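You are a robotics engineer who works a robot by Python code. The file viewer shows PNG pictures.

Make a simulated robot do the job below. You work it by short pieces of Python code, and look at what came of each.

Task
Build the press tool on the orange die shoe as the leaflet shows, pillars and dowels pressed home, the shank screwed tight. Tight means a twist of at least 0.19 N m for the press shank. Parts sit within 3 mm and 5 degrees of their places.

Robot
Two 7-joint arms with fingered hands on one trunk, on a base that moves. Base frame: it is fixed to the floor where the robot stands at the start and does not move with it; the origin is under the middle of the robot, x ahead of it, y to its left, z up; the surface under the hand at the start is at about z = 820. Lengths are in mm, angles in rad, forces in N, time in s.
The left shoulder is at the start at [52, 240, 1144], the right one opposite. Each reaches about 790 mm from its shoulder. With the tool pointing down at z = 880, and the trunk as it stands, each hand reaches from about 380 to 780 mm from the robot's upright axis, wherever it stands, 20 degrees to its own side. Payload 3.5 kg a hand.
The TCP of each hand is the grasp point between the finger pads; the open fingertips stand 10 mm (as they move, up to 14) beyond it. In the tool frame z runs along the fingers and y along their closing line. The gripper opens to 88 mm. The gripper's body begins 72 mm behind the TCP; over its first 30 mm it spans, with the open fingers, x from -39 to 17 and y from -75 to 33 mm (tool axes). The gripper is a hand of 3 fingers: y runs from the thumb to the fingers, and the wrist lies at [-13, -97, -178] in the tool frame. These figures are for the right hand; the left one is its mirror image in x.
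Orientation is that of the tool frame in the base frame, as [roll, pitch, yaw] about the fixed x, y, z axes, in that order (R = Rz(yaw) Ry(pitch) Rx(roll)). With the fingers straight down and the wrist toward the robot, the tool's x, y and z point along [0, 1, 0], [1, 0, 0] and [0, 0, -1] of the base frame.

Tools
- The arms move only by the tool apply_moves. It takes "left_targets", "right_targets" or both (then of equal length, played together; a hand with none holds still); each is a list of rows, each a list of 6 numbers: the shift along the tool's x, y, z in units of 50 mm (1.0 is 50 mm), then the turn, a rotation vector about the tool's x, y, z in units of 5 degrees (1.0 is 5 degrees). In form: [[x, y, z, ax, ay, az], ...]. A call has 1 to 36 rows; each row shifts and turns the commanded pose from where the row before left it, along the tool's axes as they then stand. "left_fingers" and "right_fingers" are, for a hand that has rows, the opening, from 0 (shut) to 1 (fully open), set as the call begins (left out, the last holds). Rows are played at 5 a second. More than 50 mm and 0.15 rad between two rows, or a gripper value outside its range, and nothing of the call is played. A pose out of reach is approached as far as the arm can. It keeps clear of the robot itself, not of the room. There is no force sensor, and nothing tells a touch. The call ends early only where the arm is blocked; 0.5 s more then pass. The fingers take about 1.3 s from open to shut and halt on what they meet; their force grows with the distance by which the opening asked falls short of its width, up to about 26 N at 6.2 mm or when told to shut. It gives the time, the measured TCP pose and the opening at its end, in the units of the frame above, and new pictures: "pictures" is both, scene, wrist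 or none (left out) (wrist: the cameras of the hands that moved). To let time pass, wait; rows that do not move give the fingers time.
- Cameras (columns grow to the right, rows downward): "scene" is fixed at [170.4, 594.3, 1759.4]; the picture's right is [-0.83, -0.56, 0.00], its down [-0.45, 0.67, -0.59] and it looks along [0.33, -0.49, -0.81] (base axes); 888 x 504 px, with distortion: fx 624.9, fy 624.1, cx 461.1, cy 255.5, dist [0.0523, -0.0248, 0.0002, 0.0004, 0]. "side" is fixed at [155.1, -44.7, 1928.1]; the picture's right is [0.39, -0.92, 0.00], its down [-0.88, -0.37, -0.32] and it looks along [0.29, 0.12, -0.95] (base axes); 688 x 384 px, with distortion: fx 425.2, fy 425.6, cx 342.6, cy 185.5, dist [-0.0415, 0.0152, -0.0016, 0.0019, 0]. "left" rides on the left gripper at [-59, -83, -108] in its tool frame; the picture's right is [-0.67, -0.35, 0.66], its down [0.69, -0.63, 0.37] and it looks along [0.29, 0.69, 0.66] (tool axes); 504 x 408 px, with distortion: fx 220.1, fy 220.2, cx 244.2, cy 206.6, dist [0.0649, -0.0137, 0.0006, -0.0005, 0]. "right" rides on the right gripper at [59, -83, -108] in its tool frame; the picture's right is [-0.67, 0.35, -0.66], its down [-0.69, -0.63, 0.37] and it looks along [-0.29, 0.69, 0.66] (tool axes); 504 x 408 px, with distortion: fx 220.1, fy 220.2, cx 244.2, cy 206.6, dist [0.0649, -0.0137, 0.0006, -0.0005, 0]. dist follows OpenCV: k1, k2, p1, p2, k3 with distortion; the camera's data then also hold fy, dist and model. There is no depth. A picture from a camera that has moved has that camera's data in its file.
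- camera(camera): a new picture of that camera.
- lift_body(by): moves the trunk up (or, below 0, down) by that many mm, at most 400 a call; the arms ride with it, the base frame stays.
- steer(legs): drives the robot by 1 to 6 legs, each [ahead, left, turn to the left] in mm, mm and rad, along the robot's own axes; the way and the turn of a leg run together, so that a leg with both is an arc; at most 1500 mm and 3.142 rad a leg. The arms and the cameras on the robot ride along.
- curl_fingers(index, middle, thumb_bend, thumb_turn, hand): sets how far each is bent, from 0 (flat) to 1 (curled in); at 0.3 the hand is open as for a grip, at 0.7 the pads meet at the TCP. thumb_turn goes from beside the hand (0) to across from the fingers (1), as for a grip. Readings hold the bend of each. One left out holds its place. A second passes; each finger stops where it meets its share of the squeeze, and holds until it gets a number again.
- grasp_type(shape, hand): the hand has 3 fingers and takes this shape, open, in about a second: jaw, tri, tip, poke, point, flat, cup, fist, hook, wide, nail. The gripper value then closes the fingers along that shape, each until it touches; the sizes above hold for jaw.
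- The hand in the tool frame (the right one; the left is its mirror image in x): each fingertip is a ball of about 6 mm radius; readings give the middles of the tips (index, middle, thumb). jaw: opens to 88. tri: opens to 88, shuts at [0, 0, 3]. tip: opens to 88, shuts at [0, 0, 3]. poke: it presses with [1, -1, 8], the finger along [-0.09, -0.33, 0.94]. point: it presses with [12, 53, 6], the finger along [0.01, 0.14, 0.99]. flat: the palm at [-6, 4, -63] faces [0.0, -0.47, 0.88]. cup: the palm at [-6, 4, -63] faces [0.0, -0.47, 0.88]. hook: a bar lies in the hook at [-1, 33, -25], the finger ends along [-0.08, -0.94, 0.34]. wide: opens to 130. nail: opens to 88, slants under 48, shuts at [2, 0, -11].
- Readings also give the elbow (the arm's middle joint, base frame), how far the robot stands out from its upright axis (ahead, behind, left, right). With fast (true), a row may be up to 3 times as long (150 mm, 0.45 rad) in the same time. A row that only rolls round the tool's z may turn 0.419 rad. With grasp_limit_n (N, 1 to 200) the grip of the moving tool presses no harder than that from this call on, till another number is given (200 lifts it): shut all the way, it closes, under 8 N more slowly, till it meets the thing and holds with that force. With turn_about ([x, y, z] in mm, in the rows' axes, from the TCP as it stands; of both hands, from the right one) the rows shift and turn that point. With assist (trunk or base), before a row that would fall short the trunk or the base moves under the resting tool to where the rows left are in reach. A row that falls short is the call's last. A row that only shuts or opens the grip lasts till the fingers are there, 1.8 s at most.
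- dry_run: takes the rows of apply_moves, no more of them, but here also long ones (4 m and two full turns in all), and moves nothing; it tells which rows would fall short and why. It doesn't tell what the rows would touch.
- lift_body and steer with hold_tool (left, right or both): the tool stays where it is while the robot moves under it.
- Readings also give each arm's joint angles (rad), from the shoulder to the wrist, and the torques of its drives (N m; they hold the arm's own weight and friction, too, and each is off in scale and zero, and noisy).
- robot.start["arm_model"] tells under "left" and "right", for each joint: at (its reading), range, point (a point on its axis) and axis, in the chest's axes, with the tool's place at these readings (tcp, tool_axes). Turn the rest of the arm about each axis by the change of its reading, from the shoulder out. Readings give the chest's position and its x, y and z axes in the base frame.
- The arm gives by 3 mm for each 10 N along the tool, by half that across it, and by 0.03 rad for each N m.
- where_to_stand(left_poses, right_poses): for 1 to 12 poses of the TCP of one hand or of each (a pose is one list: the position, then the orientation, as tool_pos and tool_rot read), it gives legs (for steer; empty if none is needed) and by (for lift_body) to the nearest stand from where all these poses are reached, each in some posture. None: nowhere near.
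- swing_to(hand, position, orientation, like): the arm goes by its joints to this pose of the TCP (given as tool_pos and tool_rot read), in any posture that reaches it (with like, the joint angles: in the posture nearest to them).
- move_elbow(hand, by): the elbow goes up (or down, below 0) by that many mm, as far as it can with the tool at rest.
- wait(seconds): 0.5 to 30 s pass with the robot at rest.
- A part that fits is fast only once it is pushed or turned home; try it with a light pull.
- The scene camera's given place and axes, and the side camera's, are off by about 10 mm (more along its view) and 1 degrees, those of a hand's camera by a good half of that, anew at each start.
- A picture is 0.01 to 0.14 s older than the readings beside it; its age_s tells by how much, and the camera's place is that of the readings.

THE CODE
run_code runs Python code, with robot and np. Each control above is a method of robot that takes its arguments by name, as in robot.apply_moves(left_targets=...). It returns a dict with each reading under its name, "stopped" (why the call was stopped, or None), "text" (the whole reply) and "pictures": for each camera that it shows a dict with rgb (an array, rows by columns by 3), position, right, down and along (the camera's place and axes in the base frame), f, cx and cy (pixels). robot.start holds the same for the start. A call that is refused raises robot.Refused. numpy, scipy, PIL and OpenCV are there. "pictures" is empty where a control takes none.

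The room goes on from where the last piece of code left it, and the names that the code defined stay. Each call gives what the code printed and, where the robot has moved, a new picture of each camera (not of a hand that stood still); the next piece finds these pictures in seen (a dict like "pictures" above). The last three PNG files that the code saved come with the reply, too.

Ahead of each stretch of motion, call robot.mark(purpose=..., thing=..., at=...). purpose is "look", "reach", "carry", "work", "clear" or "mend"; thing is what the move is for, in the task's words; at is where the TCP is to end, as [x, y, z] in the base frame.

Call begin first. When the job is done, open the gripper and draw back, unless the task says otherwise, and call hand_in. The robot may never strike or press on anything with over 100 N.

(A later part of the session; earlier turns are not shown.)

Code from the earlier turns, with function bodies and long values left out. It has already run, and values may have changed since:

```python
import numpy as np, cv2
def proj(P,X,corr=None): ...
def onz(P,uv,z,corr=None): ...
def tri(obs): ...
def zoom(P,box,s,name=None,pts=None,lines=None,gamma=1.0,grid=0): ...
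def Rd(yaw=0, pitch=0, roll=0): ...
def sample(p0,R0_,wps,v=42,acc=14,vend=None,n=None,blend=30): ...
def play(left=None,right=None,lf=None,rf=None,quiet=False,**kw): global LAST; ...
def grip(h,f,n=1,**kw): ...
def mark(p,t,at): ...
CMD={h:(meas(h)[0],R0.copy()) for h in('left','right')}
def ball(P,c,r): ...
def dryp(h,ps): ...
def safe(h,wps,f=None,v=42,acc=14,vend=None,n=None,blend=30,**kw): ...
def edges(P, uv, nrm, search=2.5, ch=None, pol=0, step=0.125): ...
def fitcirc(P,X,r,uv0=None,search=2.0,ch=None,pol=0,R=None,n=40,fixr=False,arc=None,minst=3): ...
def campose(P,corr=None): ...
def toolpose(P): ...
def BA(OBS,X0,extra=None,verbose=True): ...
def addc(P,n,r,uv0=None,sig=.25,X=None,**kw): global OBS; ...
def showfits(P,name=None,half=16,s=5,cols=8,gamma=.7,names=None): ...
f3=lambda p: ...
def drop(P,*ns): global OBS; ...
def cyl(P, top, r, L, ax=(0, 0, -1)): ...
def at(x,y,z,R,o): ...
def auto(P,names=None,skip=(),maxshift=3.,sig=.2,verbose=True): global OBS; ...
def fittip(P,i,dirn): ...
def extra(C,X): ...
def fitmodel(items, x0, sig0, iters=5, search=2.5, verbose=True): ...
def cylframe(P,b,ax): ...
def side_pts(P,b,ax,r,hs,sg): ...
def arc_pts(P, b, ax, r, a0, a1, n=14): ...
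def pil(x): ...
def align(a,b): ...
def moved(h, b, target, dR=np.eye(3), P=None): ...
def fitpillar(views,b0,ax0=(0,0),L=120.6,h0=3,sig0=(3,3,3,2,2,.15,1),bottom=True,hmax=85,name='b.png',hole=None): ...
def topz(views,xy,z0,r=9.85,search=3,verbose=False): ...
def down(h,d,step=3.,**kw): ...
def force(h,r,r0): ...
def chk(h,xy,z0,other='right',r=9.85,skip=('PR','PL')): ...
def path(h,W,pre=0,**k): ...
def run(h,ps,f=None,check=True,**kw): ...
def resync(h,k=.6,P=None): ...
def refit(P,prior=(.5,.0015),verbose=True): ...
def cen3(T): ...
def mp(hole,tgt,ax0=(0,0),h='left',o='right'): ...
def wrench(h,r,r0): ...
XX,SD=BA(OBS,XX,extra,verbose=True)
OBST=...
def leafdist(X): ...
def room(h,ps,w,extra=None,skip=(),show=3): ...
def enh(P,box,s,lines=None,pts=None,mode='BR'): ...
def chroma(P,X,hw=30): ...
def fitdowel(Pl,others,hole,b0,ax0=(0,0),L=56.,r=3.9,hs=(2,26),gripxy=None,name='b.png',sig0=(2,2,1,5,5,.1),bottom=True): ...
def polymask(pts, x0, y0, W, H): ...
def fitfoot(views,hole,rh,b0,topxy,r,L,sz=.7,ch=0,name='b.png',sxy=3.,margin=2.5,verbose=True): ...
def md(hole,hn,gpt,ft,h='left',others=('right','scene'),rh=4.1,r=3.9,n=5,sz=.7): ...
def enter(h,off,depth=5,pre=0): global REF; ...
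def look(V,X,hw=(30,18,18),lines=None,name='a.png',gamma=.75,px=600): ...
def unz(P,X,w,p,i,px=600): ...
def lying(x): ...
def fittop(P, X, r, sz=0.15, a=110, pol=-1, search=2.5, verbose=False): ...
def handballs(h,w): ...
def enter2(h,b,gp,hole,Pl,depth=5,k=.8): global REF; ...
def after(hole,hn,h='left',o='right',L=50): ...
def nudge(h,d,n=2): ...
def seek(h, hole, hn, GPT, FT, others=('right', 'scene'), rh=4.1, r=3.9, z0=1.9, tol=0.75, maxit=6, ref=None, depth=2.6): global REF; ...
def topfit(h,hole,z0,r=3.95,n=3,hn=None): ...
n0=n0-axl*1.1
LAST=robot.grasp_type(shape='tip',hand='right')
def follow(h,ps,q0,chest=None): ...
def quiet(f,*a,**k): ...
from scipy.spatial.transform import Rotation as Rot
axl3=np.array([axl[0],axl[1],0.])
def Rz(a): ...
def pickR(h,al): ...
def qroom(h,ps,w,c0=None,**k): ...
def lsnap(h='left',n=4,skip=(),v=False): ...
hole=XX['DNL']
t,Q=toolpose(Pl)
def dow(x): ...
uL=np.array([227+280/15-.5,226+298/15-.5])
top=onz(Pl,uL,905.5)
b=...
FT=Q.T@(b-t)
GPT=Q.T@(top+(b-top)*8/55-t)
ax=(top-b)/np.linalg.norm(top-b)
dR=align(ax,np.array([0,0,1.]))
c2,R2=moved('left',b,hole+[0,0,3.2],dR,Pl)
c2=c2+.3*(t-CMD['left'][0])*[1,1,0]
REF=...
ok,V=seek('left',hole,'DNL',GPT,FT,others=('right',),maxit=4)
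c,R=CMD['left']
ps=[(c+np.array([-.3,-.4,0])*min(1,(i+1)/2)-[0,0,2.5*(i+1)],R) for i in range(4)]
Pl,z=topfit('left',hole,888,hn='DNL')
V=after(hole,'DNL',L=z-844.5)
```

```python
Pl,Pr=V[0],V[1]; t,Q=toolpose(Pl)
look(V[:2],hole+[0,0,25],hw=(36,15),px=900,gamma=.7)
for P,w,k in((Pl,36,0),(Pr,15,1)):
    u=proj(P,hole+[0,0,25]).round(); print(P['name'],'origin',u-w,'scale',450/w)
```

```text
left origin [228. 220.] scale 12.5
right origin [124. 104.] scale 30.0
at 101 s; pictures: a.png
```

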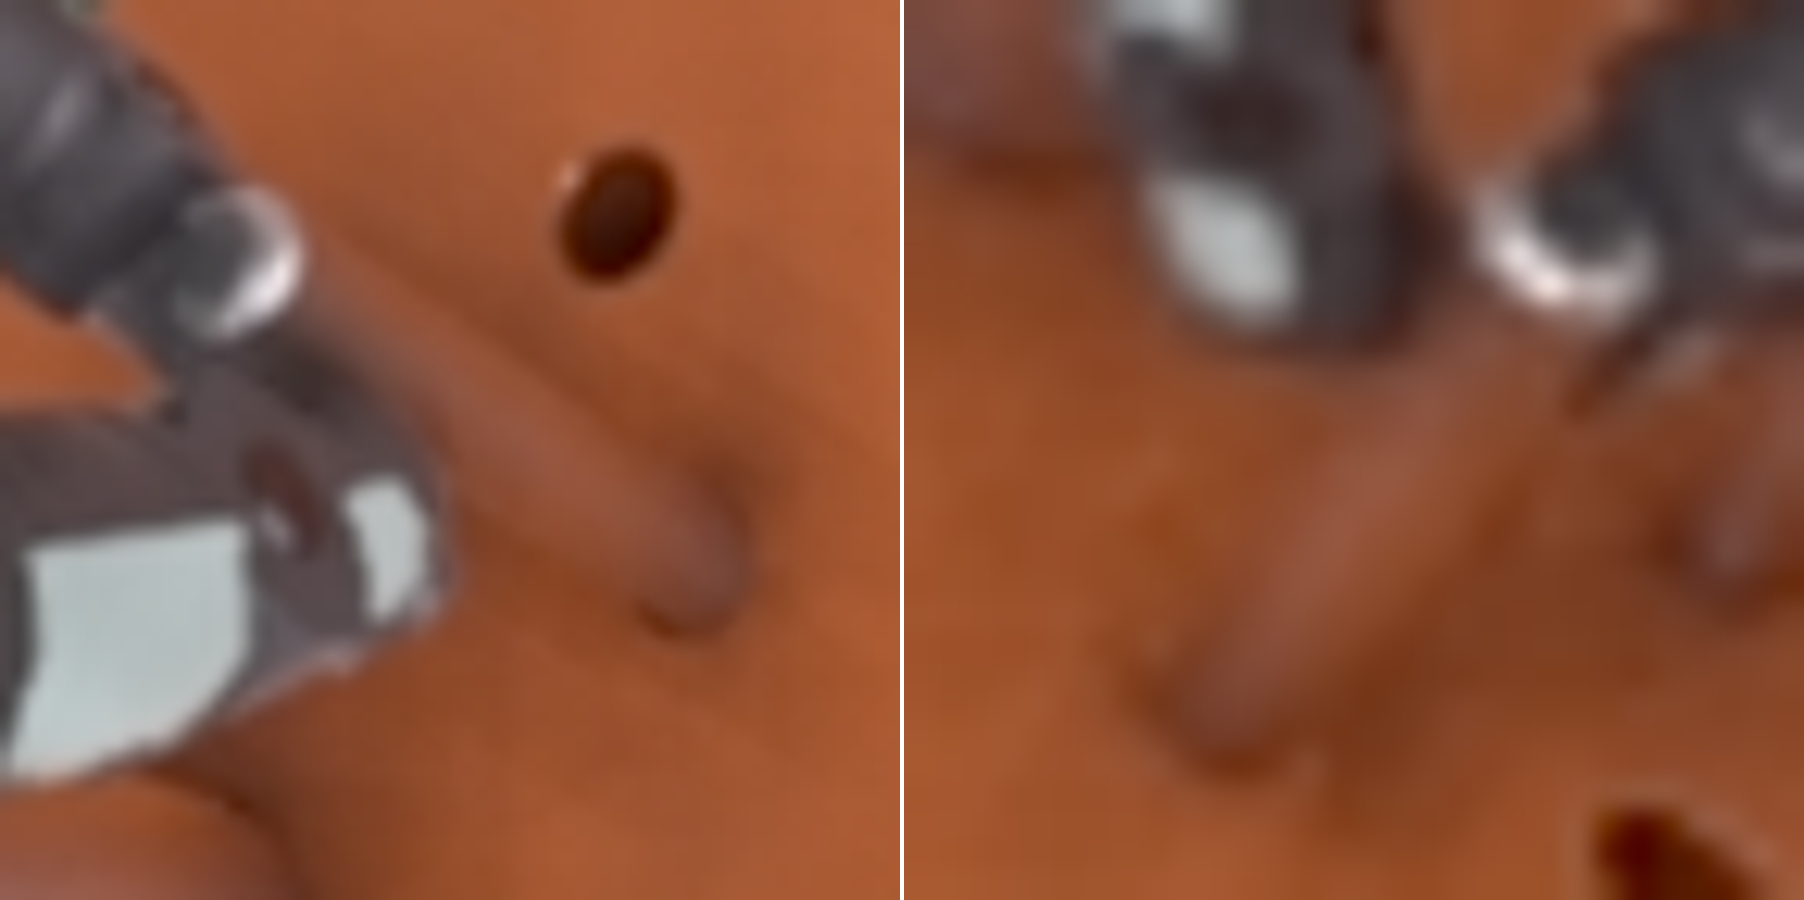

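```python
uL=np.array([228+232/12.5-.5,220+258/12.5-.5]); uR=np.array([124+(1572-904)/30-.5,104+230/30-.5])
print(tri([(Pl,uL),(Pr,uR)]))
for z in (887,889,891,893,895): 
    X=onz(Pl,uL,z); print(z,(X-hole).round(1),'tool',(Q.T@(X-t)).round(1),'right px',(proj(Pr,X)-uR).round(2))
```

```text
(array([537.44956241, 190.68320583, 893.28749754]), array([-0.18, -0.07, -0.32,  0.35]))
887 [ 4.7 -4.2 42.5] tool [-4.7  5.7 -2. ] right px [1.13 1.77]
889 [ 2.6 -4.1 44.5] tool [-5.8  4.  -4.1] right px [0.66 1.34]
891 [ 0.5 -3.9 46.5] tool [-6.9  2.3 -6.1] right px [0.17 0.9 ]
893 [-1.6 -3.8 48.5] tool [-8.   0.6 -8.2] right px [-0.32  0.46]
895 [-3.7 -3.6 50.5] tool [ -9.1  -1.1 -10.3] right px [-0.82  0.01]
at 101 s; pictures: none, as the robot has not moved
```

```python
c,R=CMD['left']; Ri=Rd(-33)
tg=np.r_[hole[:2],905.]-Ri@[-.3,-.5,0]
mark('work','dowel',tg)
ps=[(c,R)]*2+sample(c,R,[(c+[0,0,8],R,5),(tg,Ri)],v=10)
room('left',ps,20); run('left',ps,.22)
V=after(hole,'DNL',L=46); Pl,Pr=V[:2]; t,Q=toolpose(Pl); REF=LAST
```

```text
room [('DFL', 10.2), ('pilL', 12.4), ('pu1', 82.7)]
left t 103.1 pos [539.3 195.3 904.8] meas-cmd [-0.5  0.9 -0.2] rot err deg [-0.05  0.14 -0.28] w 19.7 tips [[-2.0, 15.8, 3.1], [6.7, -4.3, -39.6], [0.2, -16.1, 2.8]]
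   q [0.906, 1.033, -0.716, 1.852, 1.435, -1.281, 0.677] tau [11.9, 5.61, 6.01, 1.35, 0.05, 0.37, 0.01] elb [256.7, 455.6, 1053.8] chest [16.7, 1.5, 1147.8]
at 103 s; pictures: scene, left, side, a.png
```

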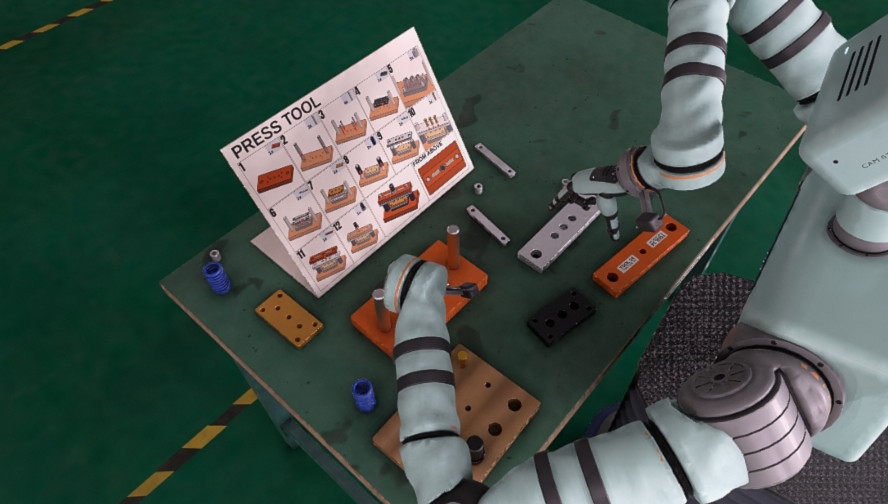

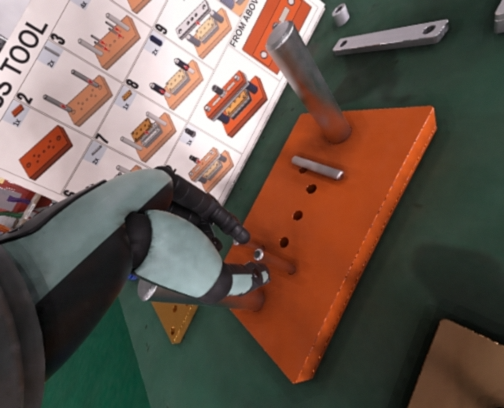

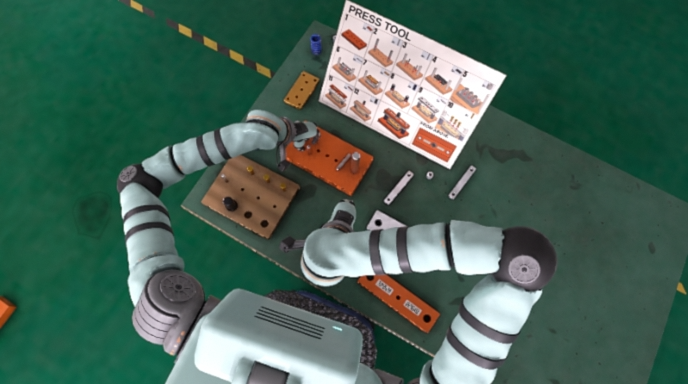

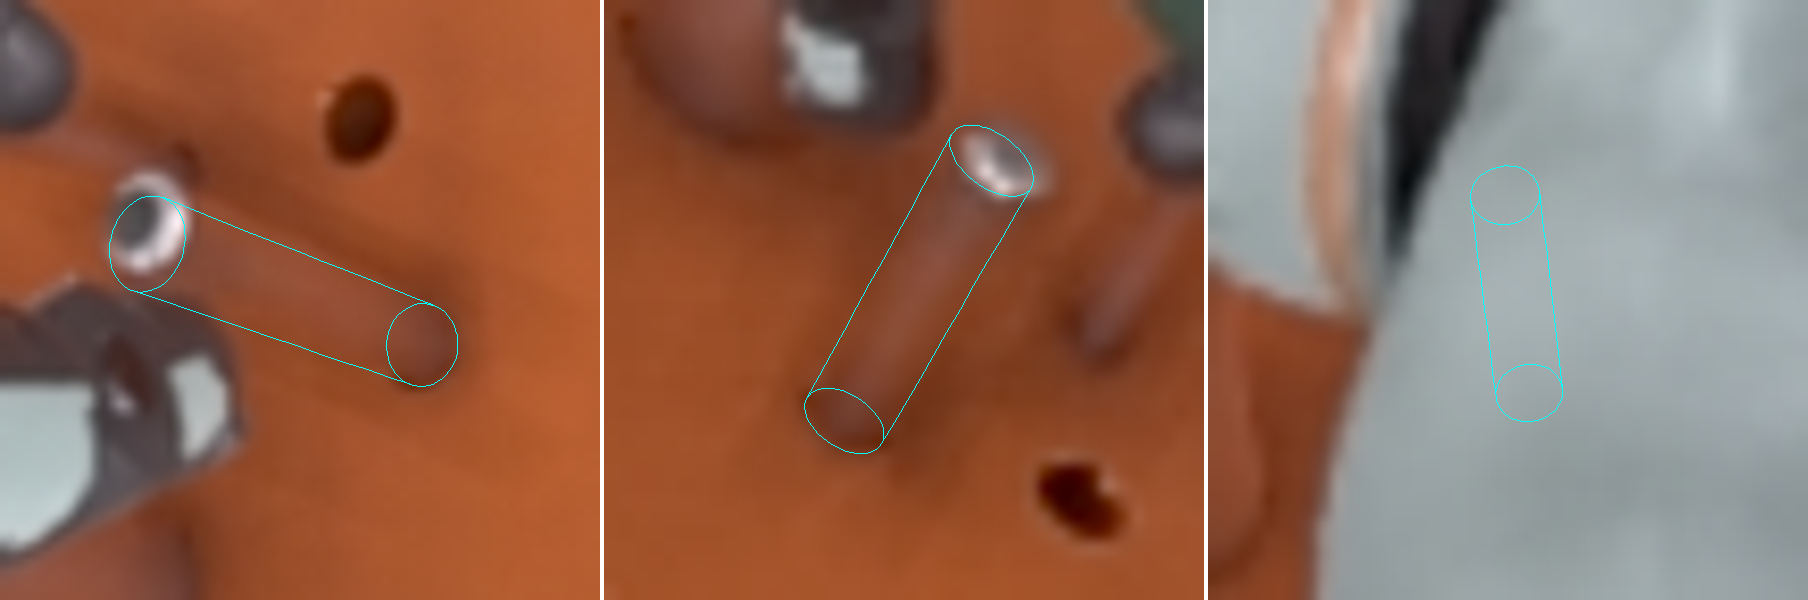

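```python
x,E=fittop(Pl,np.r_[hole[:2]+[0,-1.5],891],3.9,sz=.5); print((x[:3]-hole).round(2),'in tool',(Q.T@(x[:3]-t)).round(2),t.round(1))
c,R=CMD['left']
aim=(x[:2]+hole[:2])/2; d=np.r_[aim-(t+Q@[-.4,-.8,0])[:2],0]; print(d)
ps=[(c+d*s,R) for s in (.4,.7,.8,.8)]+[(c+d*.8-[0,0,z],R) for z in (3,6,9,12,15,18,20)]
play(left=ps,lf=0); 
Pl,z=topfit('left',hole,882,hn='DNL')
V=after(hole,'DNL',L=z-844.5)
```

```text
[ 0.71 -1.66 46.58] in tool [-0.11  1.94 13.76] [538.4 194.  904.8]
[ 2.07525074 -0.4692149   0.        ]
left t 110.6 pos [544.7 194.8 886.8] meas-cmd [3.2 0.8 1.8] rot err deg [-0.02 -0.03 -0.05] w 0.1 tips [[-2.9, 2.6, 5.0], [7.0, -2.1, -46.5], [3.6, -1.2, 2.4]]
   q [0.881, 1.007, -0.724, 1.817, 1.393, -1.243, 0.642] tau [8.69, 5.25, 3.7, 2.38, 0.83, 0.15, 0.12] elb [253.0, 452.3, 1045.1] chest [16.2, 1.4, 1149.1]
  tcp z 886.6 top 883.7 force [5.  0.9 3.1] tips [[-2.9, 2.6, 5.0], [7.0, -2.1, -46.5], [3.6, -1.2, 2.4]]
at 111 s; pictures: scene, left, side, a.png
```

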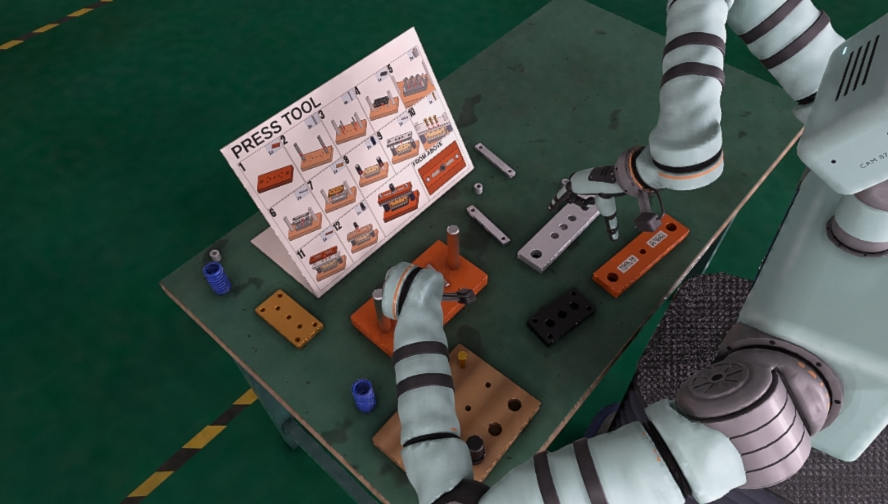

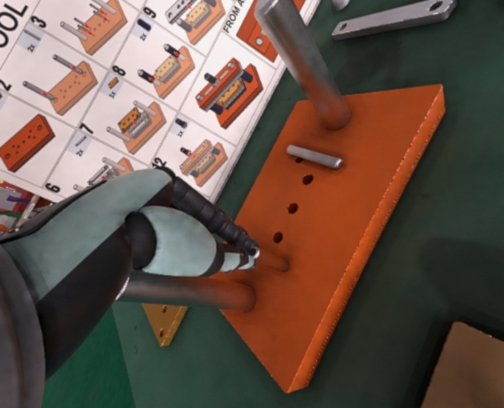

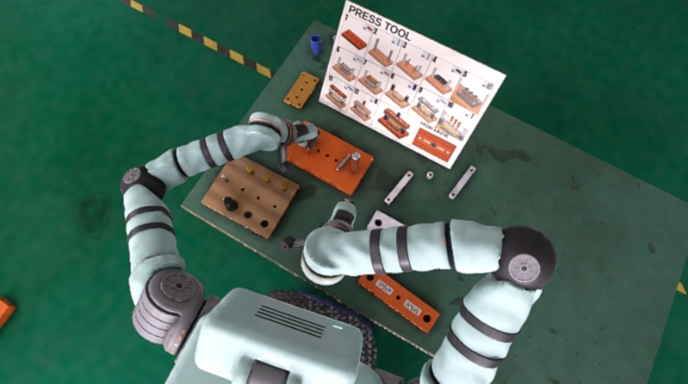

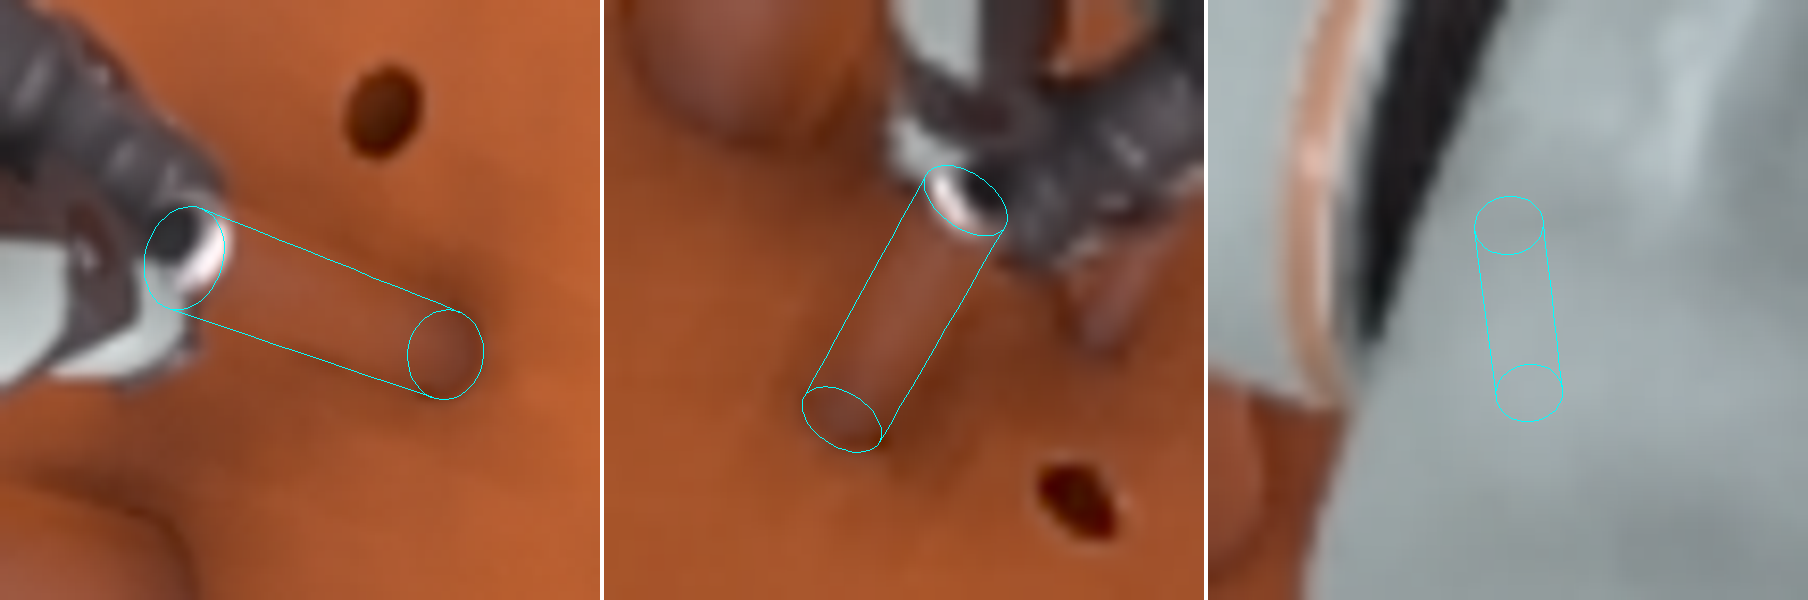

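```python
c,R=CMD['left']; t,Q=toolpose(Pl)
tg=np.r_[hole[:2]+[0,-.8],896.5]-R@[-1.5,2.,0]
mark('mend','dowel',tg)
ps=[(c+[1,0,5],R),(c+[0,0,10],R),(tg,R),(tg,R)]
play(left=ps)
Pl=lsnap(skip=['DNL']); t,Q=toolpose(Pl); REF=LAST
x,E=fittop(Pl,np.r_[hole[:2]+[0,-1.],883.7],3.9,sz=.5); print((x[:3]-hole).round(2),'in tool',(Q.T@(x[:3]-t)).round(2),t.round(1))
T=t+np.array(LAST['left_fingertips'])@Q.T
zoom(Pl,(210,210,310,300),10,name='a.png',lines=cyl(Pl,x[:3],3.9,39)+[ball(Pl,T[0],6),ball(Pl,T[2],6)],gamma=.8)
```

```text
left t 111.9 pos [537.9 195.1 896.1] meas-cmd [-0.5 -0.9 -0.4] rot err deg [-0.15 -0.01 -0.28] w 0.1 tips [[-1.6, 0.5, 2.8], [6.9, -3.2, -46.7], [4.9, -2.9, 2.5]]
   q [0.887, 1.031, -0.717, 1.848, 1.415, -1.258, 0.663] tau [10.71, 7.08, 5.04, 0.99, 0.01, -0.19, 0.0] elb [250.5, 458.1, 1051.4] chest [15.2, 0.5, 1149.4]
[ 0.42  1.31 39.23] in tool [ 2.02  1.62 12.94] [537.2 195.  896.7]
at 112 s; pictures: scene, left, side, a.png
```

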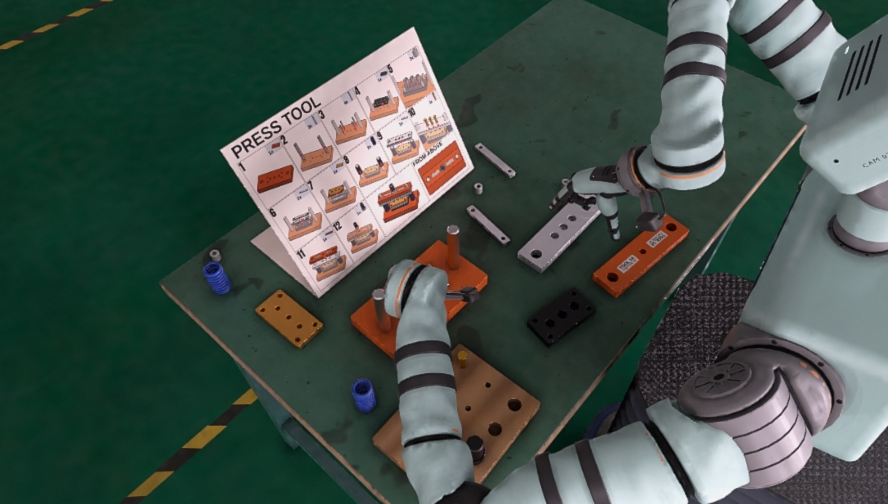

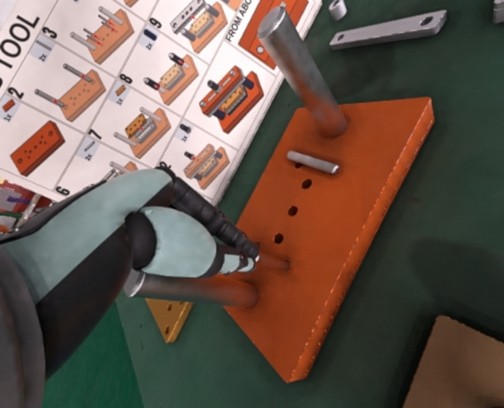

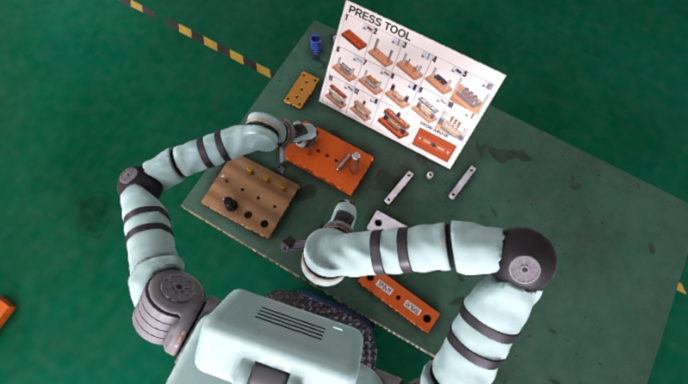

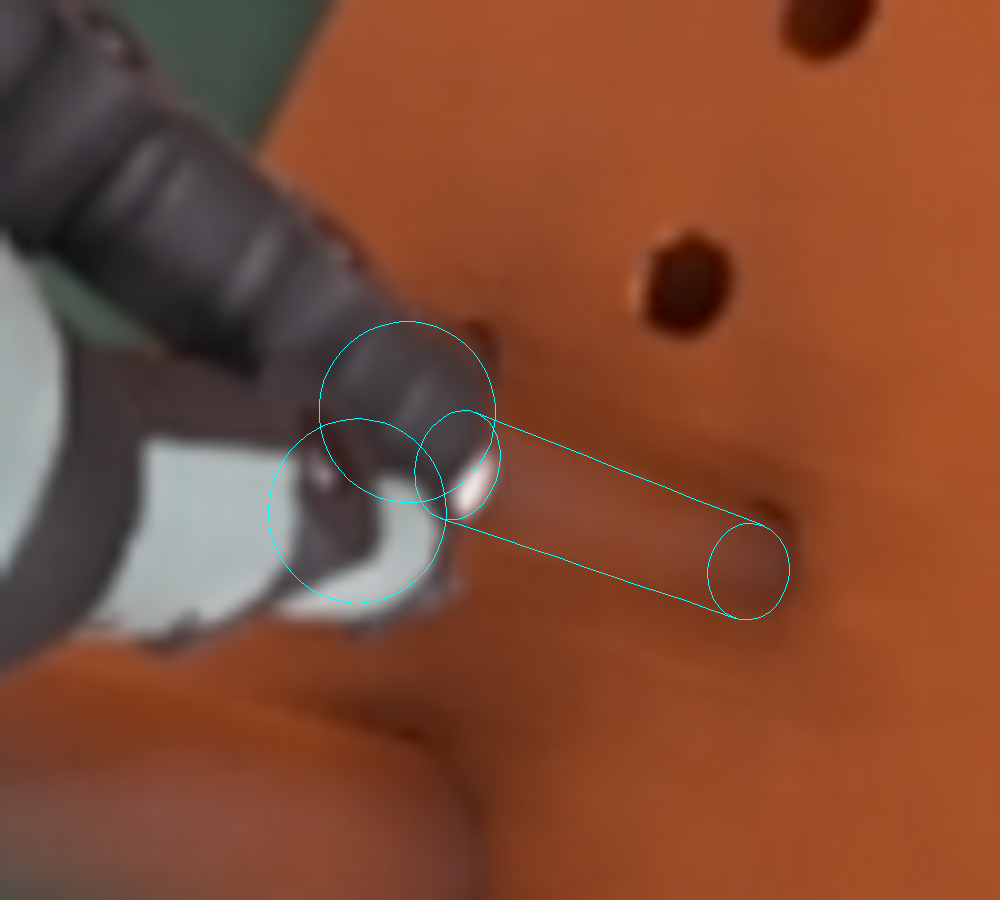

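```python
c,R=CMD['left']
d=np.r_[hole[:2]+[.2,-.2]-(t+Q@[.8,-.5,0])[:2],0]; print(d)
d=d+.4*(t-c)*[1,1,0]
mark('work','dowel',c+d-[0,0,14])
ps=[(c+d*[.7,.7,0]-[0,0,2],R)]+[(c+d-[0,0,z],R) for z in (4,6.5,9,11.5,14)]
play(left=ps); 
Pl,z=topfit('left',hole,881.5,hn='DNL'); t,Q=toolpose(Pl); print('hole in tool',(Q.T@(hole-t)).round(1))
V=after(hole,'DNL',L=36.3)
```

```text
[ 2.23210384 -1.69522103  0.        ]
left t 113.5 pos [541.7 194.3 888.9] meas-cmd [1.6 0.4 6.4] rot err deg [-0.14 -0.22 -0.16] w 0.1 tips [[-1.6, 0.5, 2.8], [6.9, -3.2, -46.7], [4.9, -2.9, 2.5]]
   q [0.88, 1.012, -0.724, 1.827, 1.393, -1.243, 0.651] tau [6.19, 5.01, 1.6, -0.16, 0.14, -0.55, -0.12] elb [252.1, 453.4, 1047.3] chest [14.1, 0.8, 1149.2]
  tcp z 889.2 top 880.6 force [-2.3  2.2 10.9] tips [[-1.6, 0.5, 2.8], [6.9, -3.2, -46.7], [4.9, -2.9, 2.5]]
hole in tool [ 1.1 -0.9 44.8]
at 113 s; pictures: scene, left, side, a.png
```

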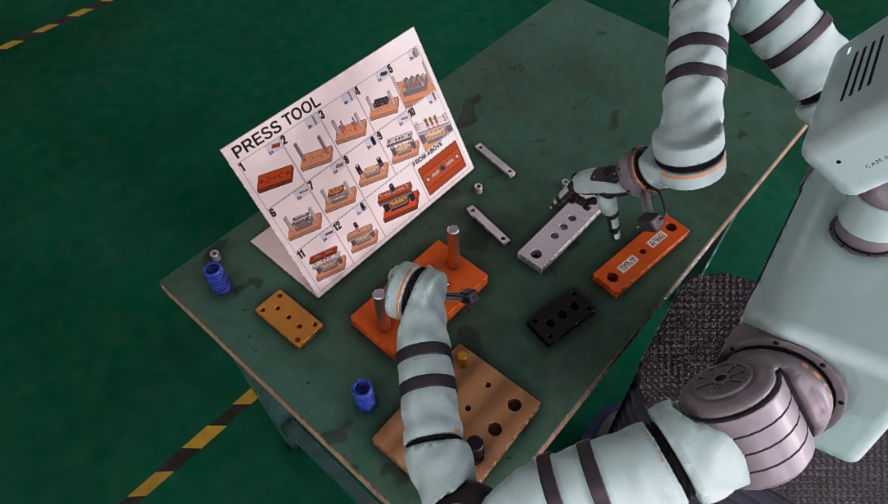

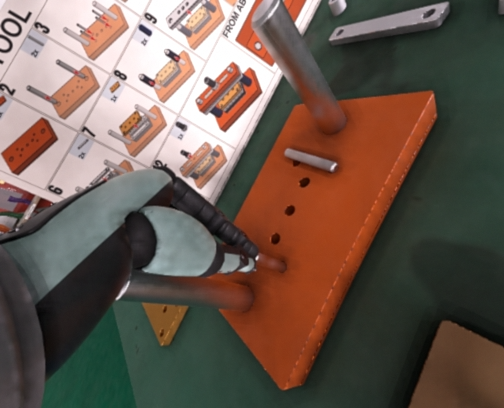

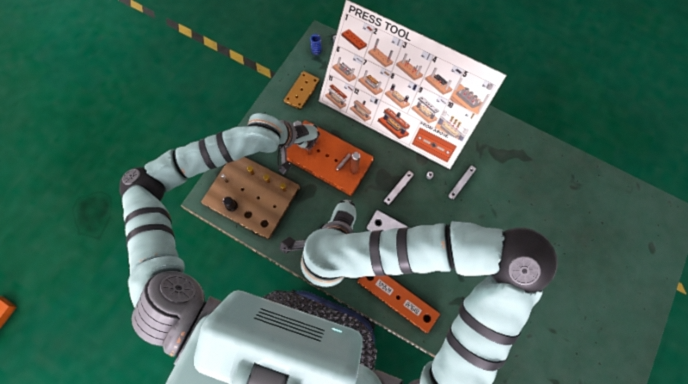

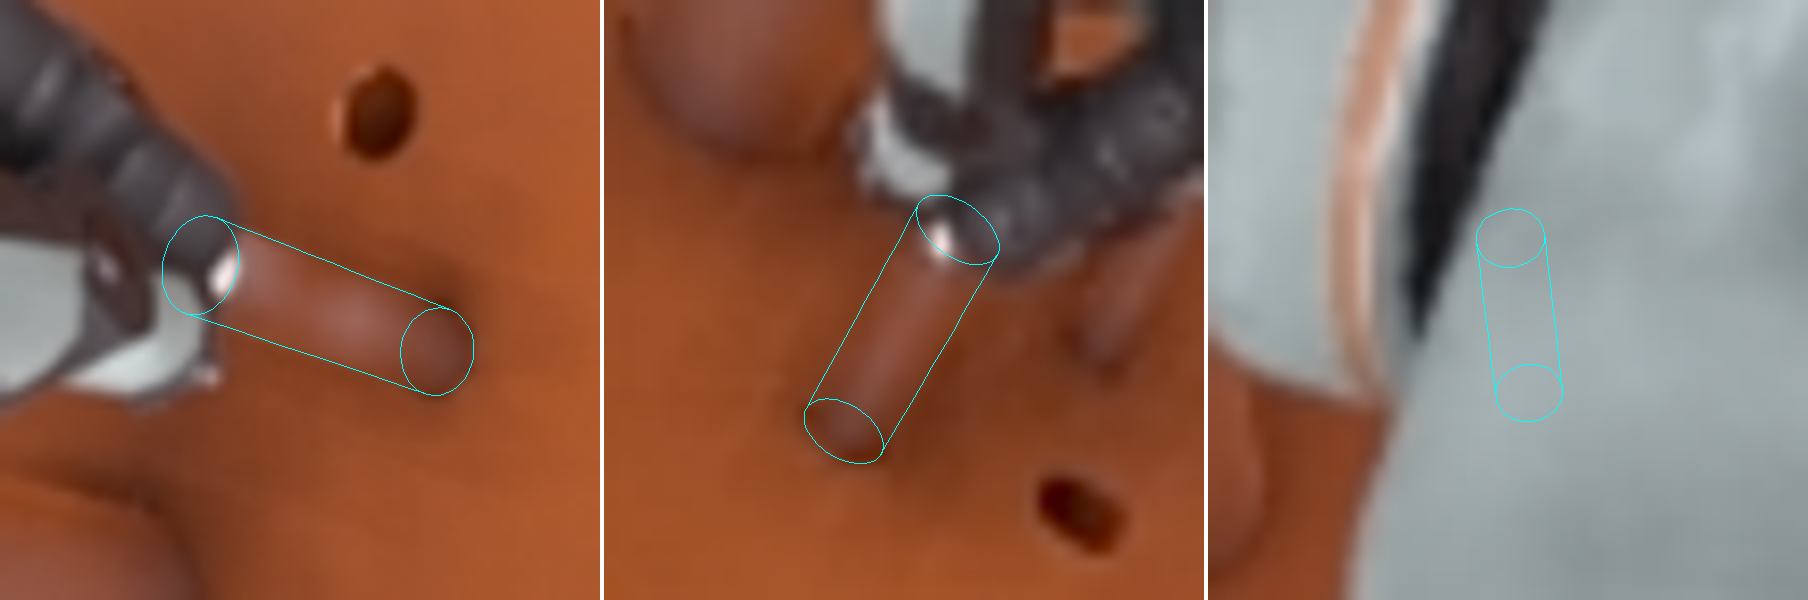

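```python
down('left',4.5,step=1.5)
Pl,z=topfit('left',hole,881,hn='DNL'); t,Q=toolpose(Pl); print('hole in tool',(Q.T@(hole-t)).round(1))
```

```text
left t 114.3 pos [540.9 192.5 888.3] meas-cmd [ 0.8 -1.4 10.3] rot err deg [-0.25 -0.49 -0.22] w 0.1 tips [[-1.7, 0.4, 2.8], [6.9, -3.2, -46.7], [5.1, -4.6, 3.6]]
   q [0.88, 1.007, -0.726, 1.82, 1.386, -1.237, 0.646] tau [2.68, 4.0, -2.1, -1.24, 0.45, -1.28, -0.07] elb [255.1, 451.2, 1043.1] chest [12.3, -0.1, 1148.9]
  tcp z 888.6 top 880.3 force [-1.3  2.5 19.4] tips [[-1.7, 0.4, 2.8], [6.9, -3.2, -46.7], [5.1, -4.6, 3.6]]
hole in tool [ 1.4 -2.1 44.1]
at 114 s; pictures: scene, side
```

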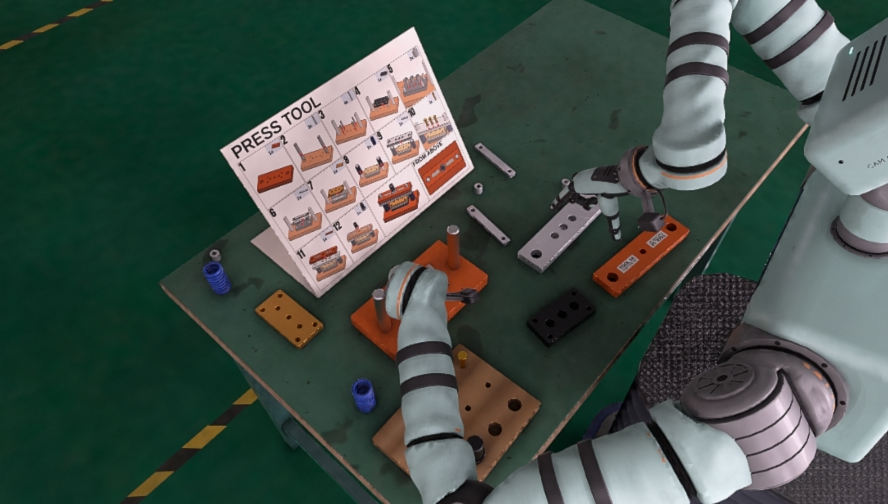

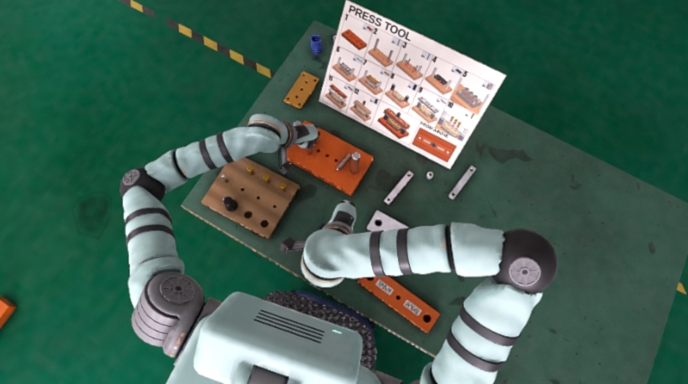

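```python
def pulltest(h,hole,hn,R,zt=876.5):
    global REF
    c,_=CMD[h]; s=1 if h=='left' else -1
    g=np.r_[hole[:2],zt]-R@[-.3*s,-1.8,0]
    mark('work','dowel',g)
    play(**{h:[(np.r_[c[:2],885],R),(np.r_[c[:2],892],R)]},quiet=True)
    ps=[(np.r_[g[:2],893],R)]*2+[(np.r_[g[:2],z],R) for z in (890,884,879,zt)]
    play(**{h:ps,h[0]+'f':.25},quiet=True)
    P=lsnap(h,skip=[hn]); t,Q=toolpose(P); print('hole in tool',(Q.T@(hole-t)).round(1)); z0=topz([P],hole[:2],880.5,3.95); print('top before',round(z0,2))
    return P
P=pulltest('left',hole,'DNL',Rd(-33))
zoom(P,(210,210,310,300),10,name='a.png',lines=cyl(P,np.r_[hole[:2],880.8],3.9,36.3),gamma=.8)
```

```text
hole in tool [ 0.6  0.1 32.2]
top before 880.34
at 117 s; pictures: scene, left, side, a.png
```

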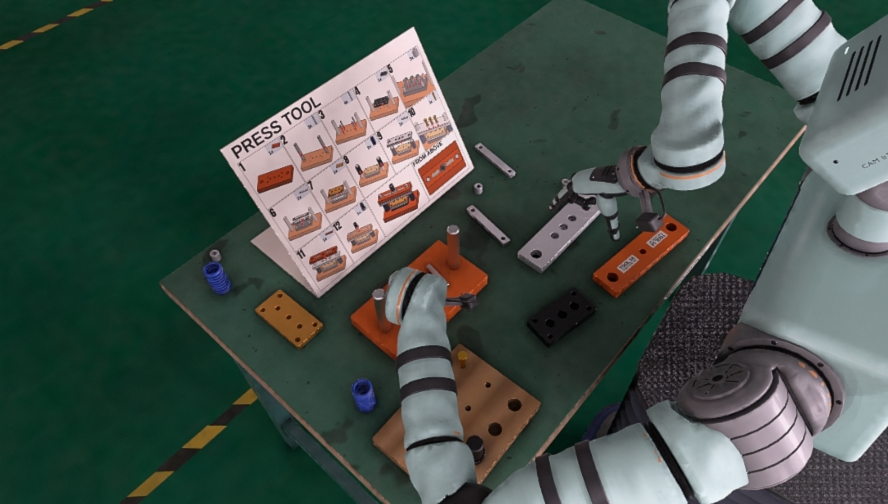

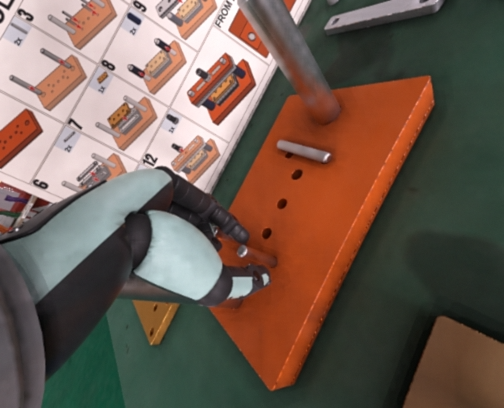

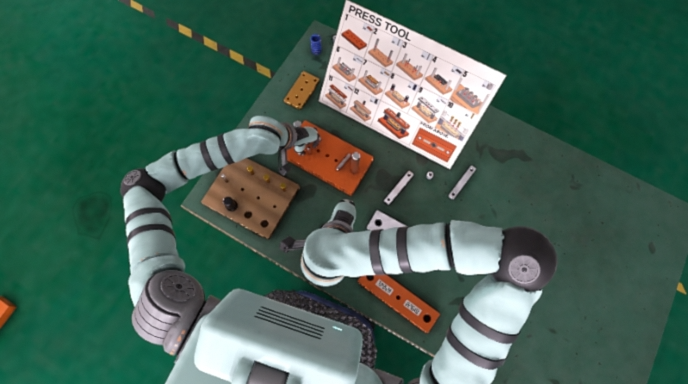

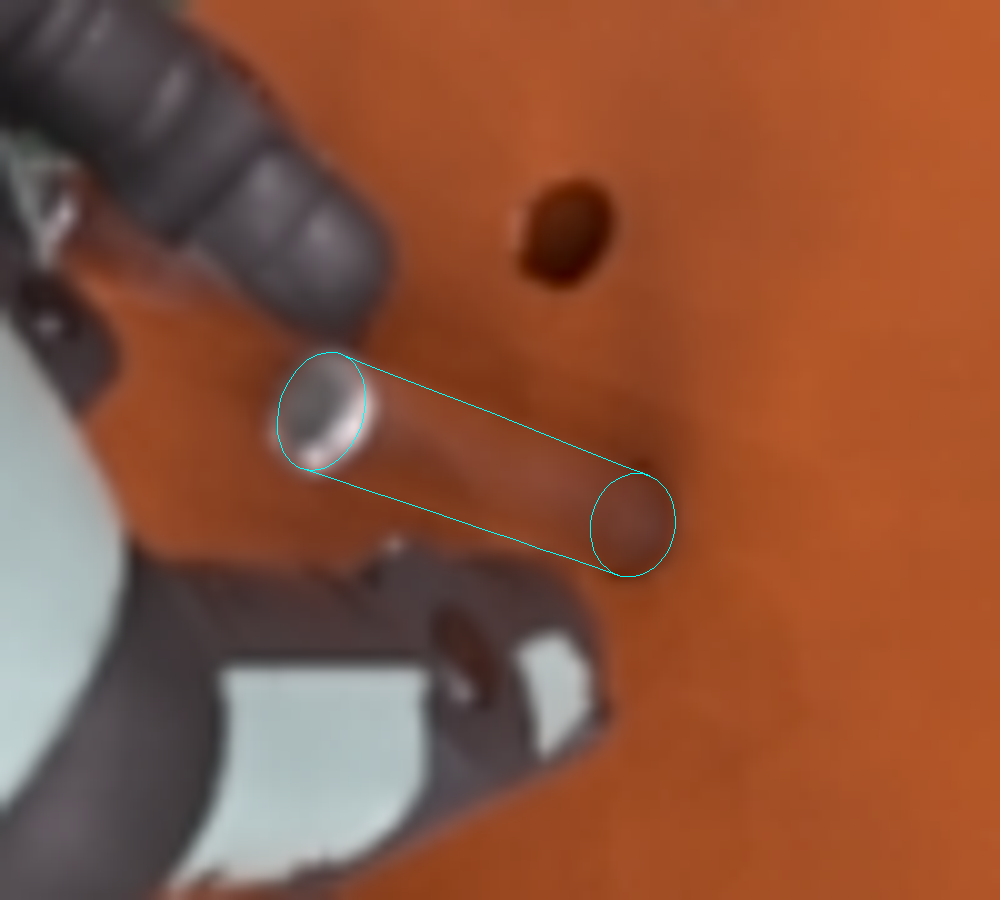

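```python
grip('left',0,7,grasp_limit_n=6); REF=LAST
down('left',-4.5,step=1.5)
Pl,z=topfit('left',hole,881,hn='DNL')
zoom(Pl,(210,210,310,300),10,name='a.png',lines=cyl(Pl,np.r_[hole[:2],880.8],3.9,36.3),gamma=.8)
```

```text
left t 119.0 pos [540.3 194.2 877.9] meas-cmd [-0.6  0.5  1.4] rot err deg [-0.15 -0.01 -0.22] w 0.1 tips [[-1.3, 6.4, 3.4], [7.4, -2.7, -49.3], [-0.4, -9.2, 2.5]]
   q [0.862, 1.002, -0.733, 1.819, 1.368, -1.223, 0.639] tau [11.45, 6.62, 6.1, 1.35, -0.16, 0.14, 0.0] elb [252.9, 451.6, 1040.8] chest [14.8, 1.1, 1150.2]
left t 120.0 pos [539.7 194.1 877.4] meas-cmd [-1.2  0.4 -3.6] rot err deg [-0.15 -0.01 -0.22] w 0.0 tips [[-1.3, 6.4, 3.4], [7.4, -2.7, -49.3], [-0.4, -9.2, 2.5]]
   q [0.866, 1.004, -0.733, 1.822, 1.372, -1.227, 0.644] tau [13.24, 6.95, 7.77, 2.22, -0.21, 0.65, 0.09] elb [253.6, 450.8, 1041.8] chest [15.6, 1.5, 1150.1]
  tcp z 878.2 top 878.8 force [-0.4  0.8 -4.2] tips [[-1.3, 6.4, 3.4], [7.4, -2.7, -49.3], [-0.4, -9.2, 2.5]]
at 120 s; pictures: scene, left, side, a.png
```

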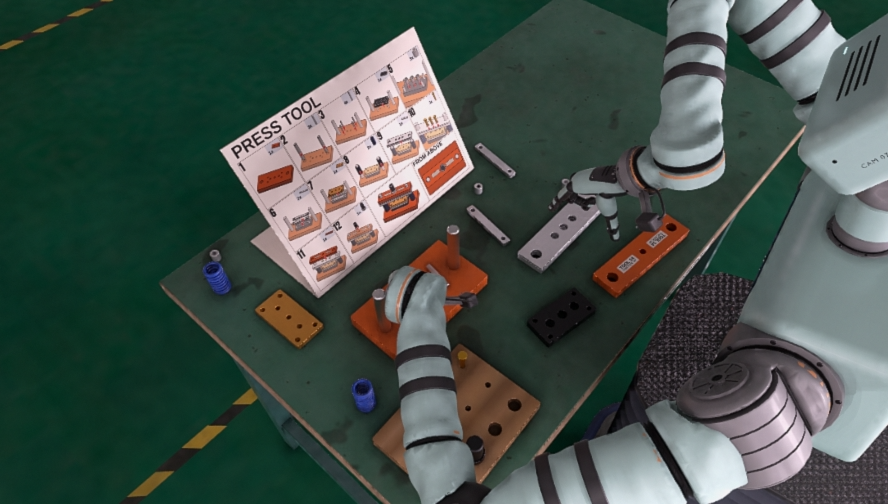

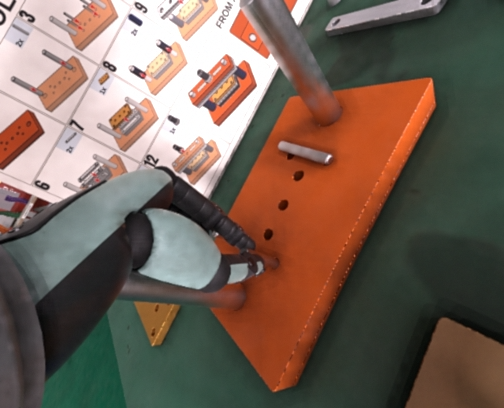

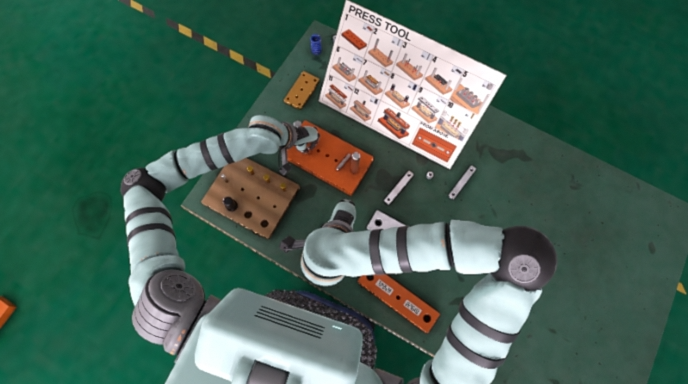

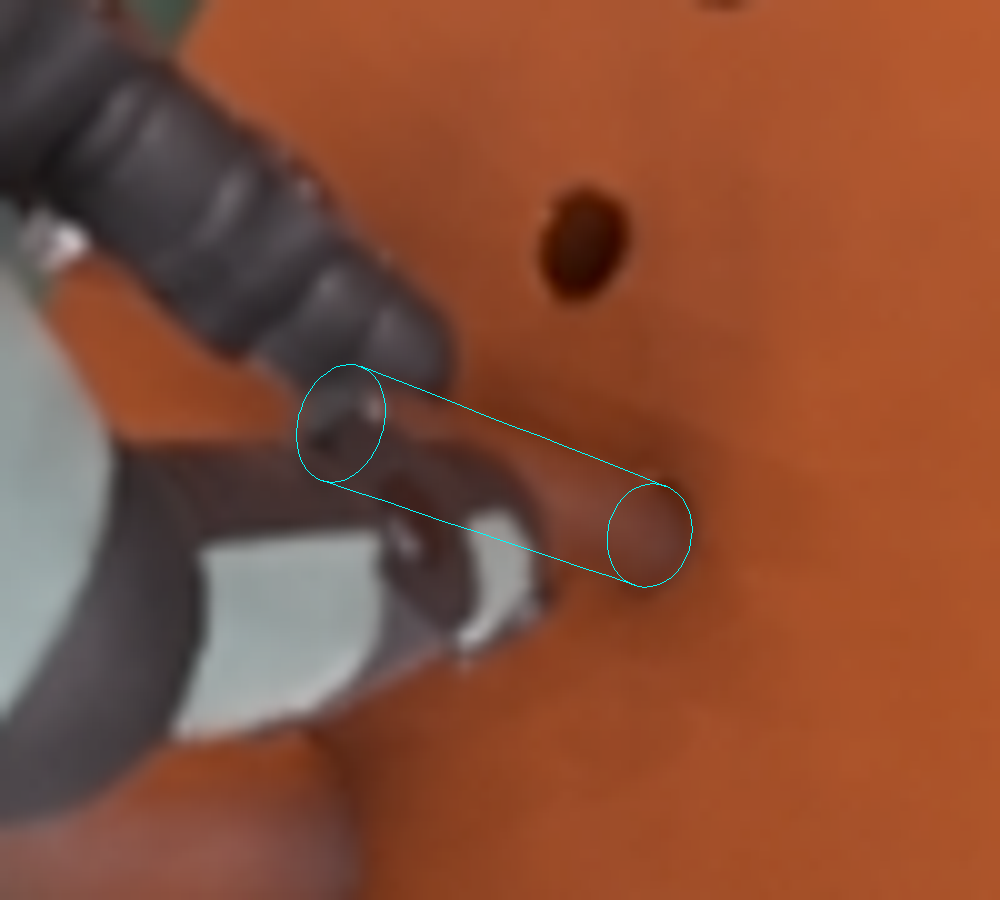

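```python
OBST['DNL']=(*XX['DNL'][:2],881,4); SKIP=['PR','PL','DNR','DFR','DFL','DNL']
al=38; Rp=pickR('left',al); PT=np.array([-.5,-1.0,2.8])
pin=n0+9.0*axl3; g=pin+[0,0,2.1]-Rp@PT
c,R=CMD['left']
hov=g-axl3*8+[0,0,24]
from scipy.spatial.transform import Slerp
def slerp(A,B,s): return Rot.from_rotvec(Rot.from_matrix(B@A.T).as_rotvec()*s).as_matrix()@A
for mid,s in ((np.array([515,150,915.]),.55),(np.array([510,160,925.]),.5),(np.array([505,150,910.]),.6)):
    W=[(c+[0,0,20],R,10),(mid,slerp(R,Rp,s),40),(hov,Rp)]
    ps=[(c-[0,0,3],R)]*2+sample(c-[0,0,3],R,W,v=36)
    print(len(ps),dryp('left',ps)); room('left',ps,20,skip=['DNL'],show=4); print(qroom('left',ps[5:],20,c0=ps[4],show=5))
print(qroom('left',[(g,Rp)],20,c0=(hov,Rp),show=5))
B=handballs('left',20); X=g+B[:,:3]@Rp.T; print('lowest',np.sort(X[:,2]-B[:,3])[:8].round(1))
```

```text
18 every row is in reach
room [('DFL', 10.3), ('pilL', 14.9), ('pilR', 18.3), ('pu1', 33.0)]
(np.float64(16.691213335335313), "room [('DNL', 16.7), ('pilR', 18.3), ('DFL', 30.3), ('pilL', 31.7), ('pu1', 33.0)]")
18 every row is in reach
room [('DFL', 10.3), ('pilL', 14.9), ('pilR', 18.3), ('pu1', 33.0)]
(np.float64(18.275712824859596), "room [('pilR', 18.3), ('DNL', 20.1), ('pilL', 31.1), ('DFL', 32.8), ('pu1', 33.0)]")
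18 every row is in reach
room [('DFL', 10.3), ('pilL', 14.9), ('pilR', 18.3), ('pu1', 33.0)]
(np.float64(16.465104207270006), "room [('DNL', 16.5), ('pilR', 18.3), ('DFL', 30.4), ('pilL', 31.6), ('pu1', 33.0)]")
(np.float64(12.217826936170976), "room [('pilR', 12.2), ('pu1', 12.8), ('pu2', 29.7), ('DNL', 34.7), ('pilL', 54.3)]")
lowest [844.5 844.7 848.9 851.1 853.1 857.4 857.8 861.6]
at 120 s; pictures: scene, side
```

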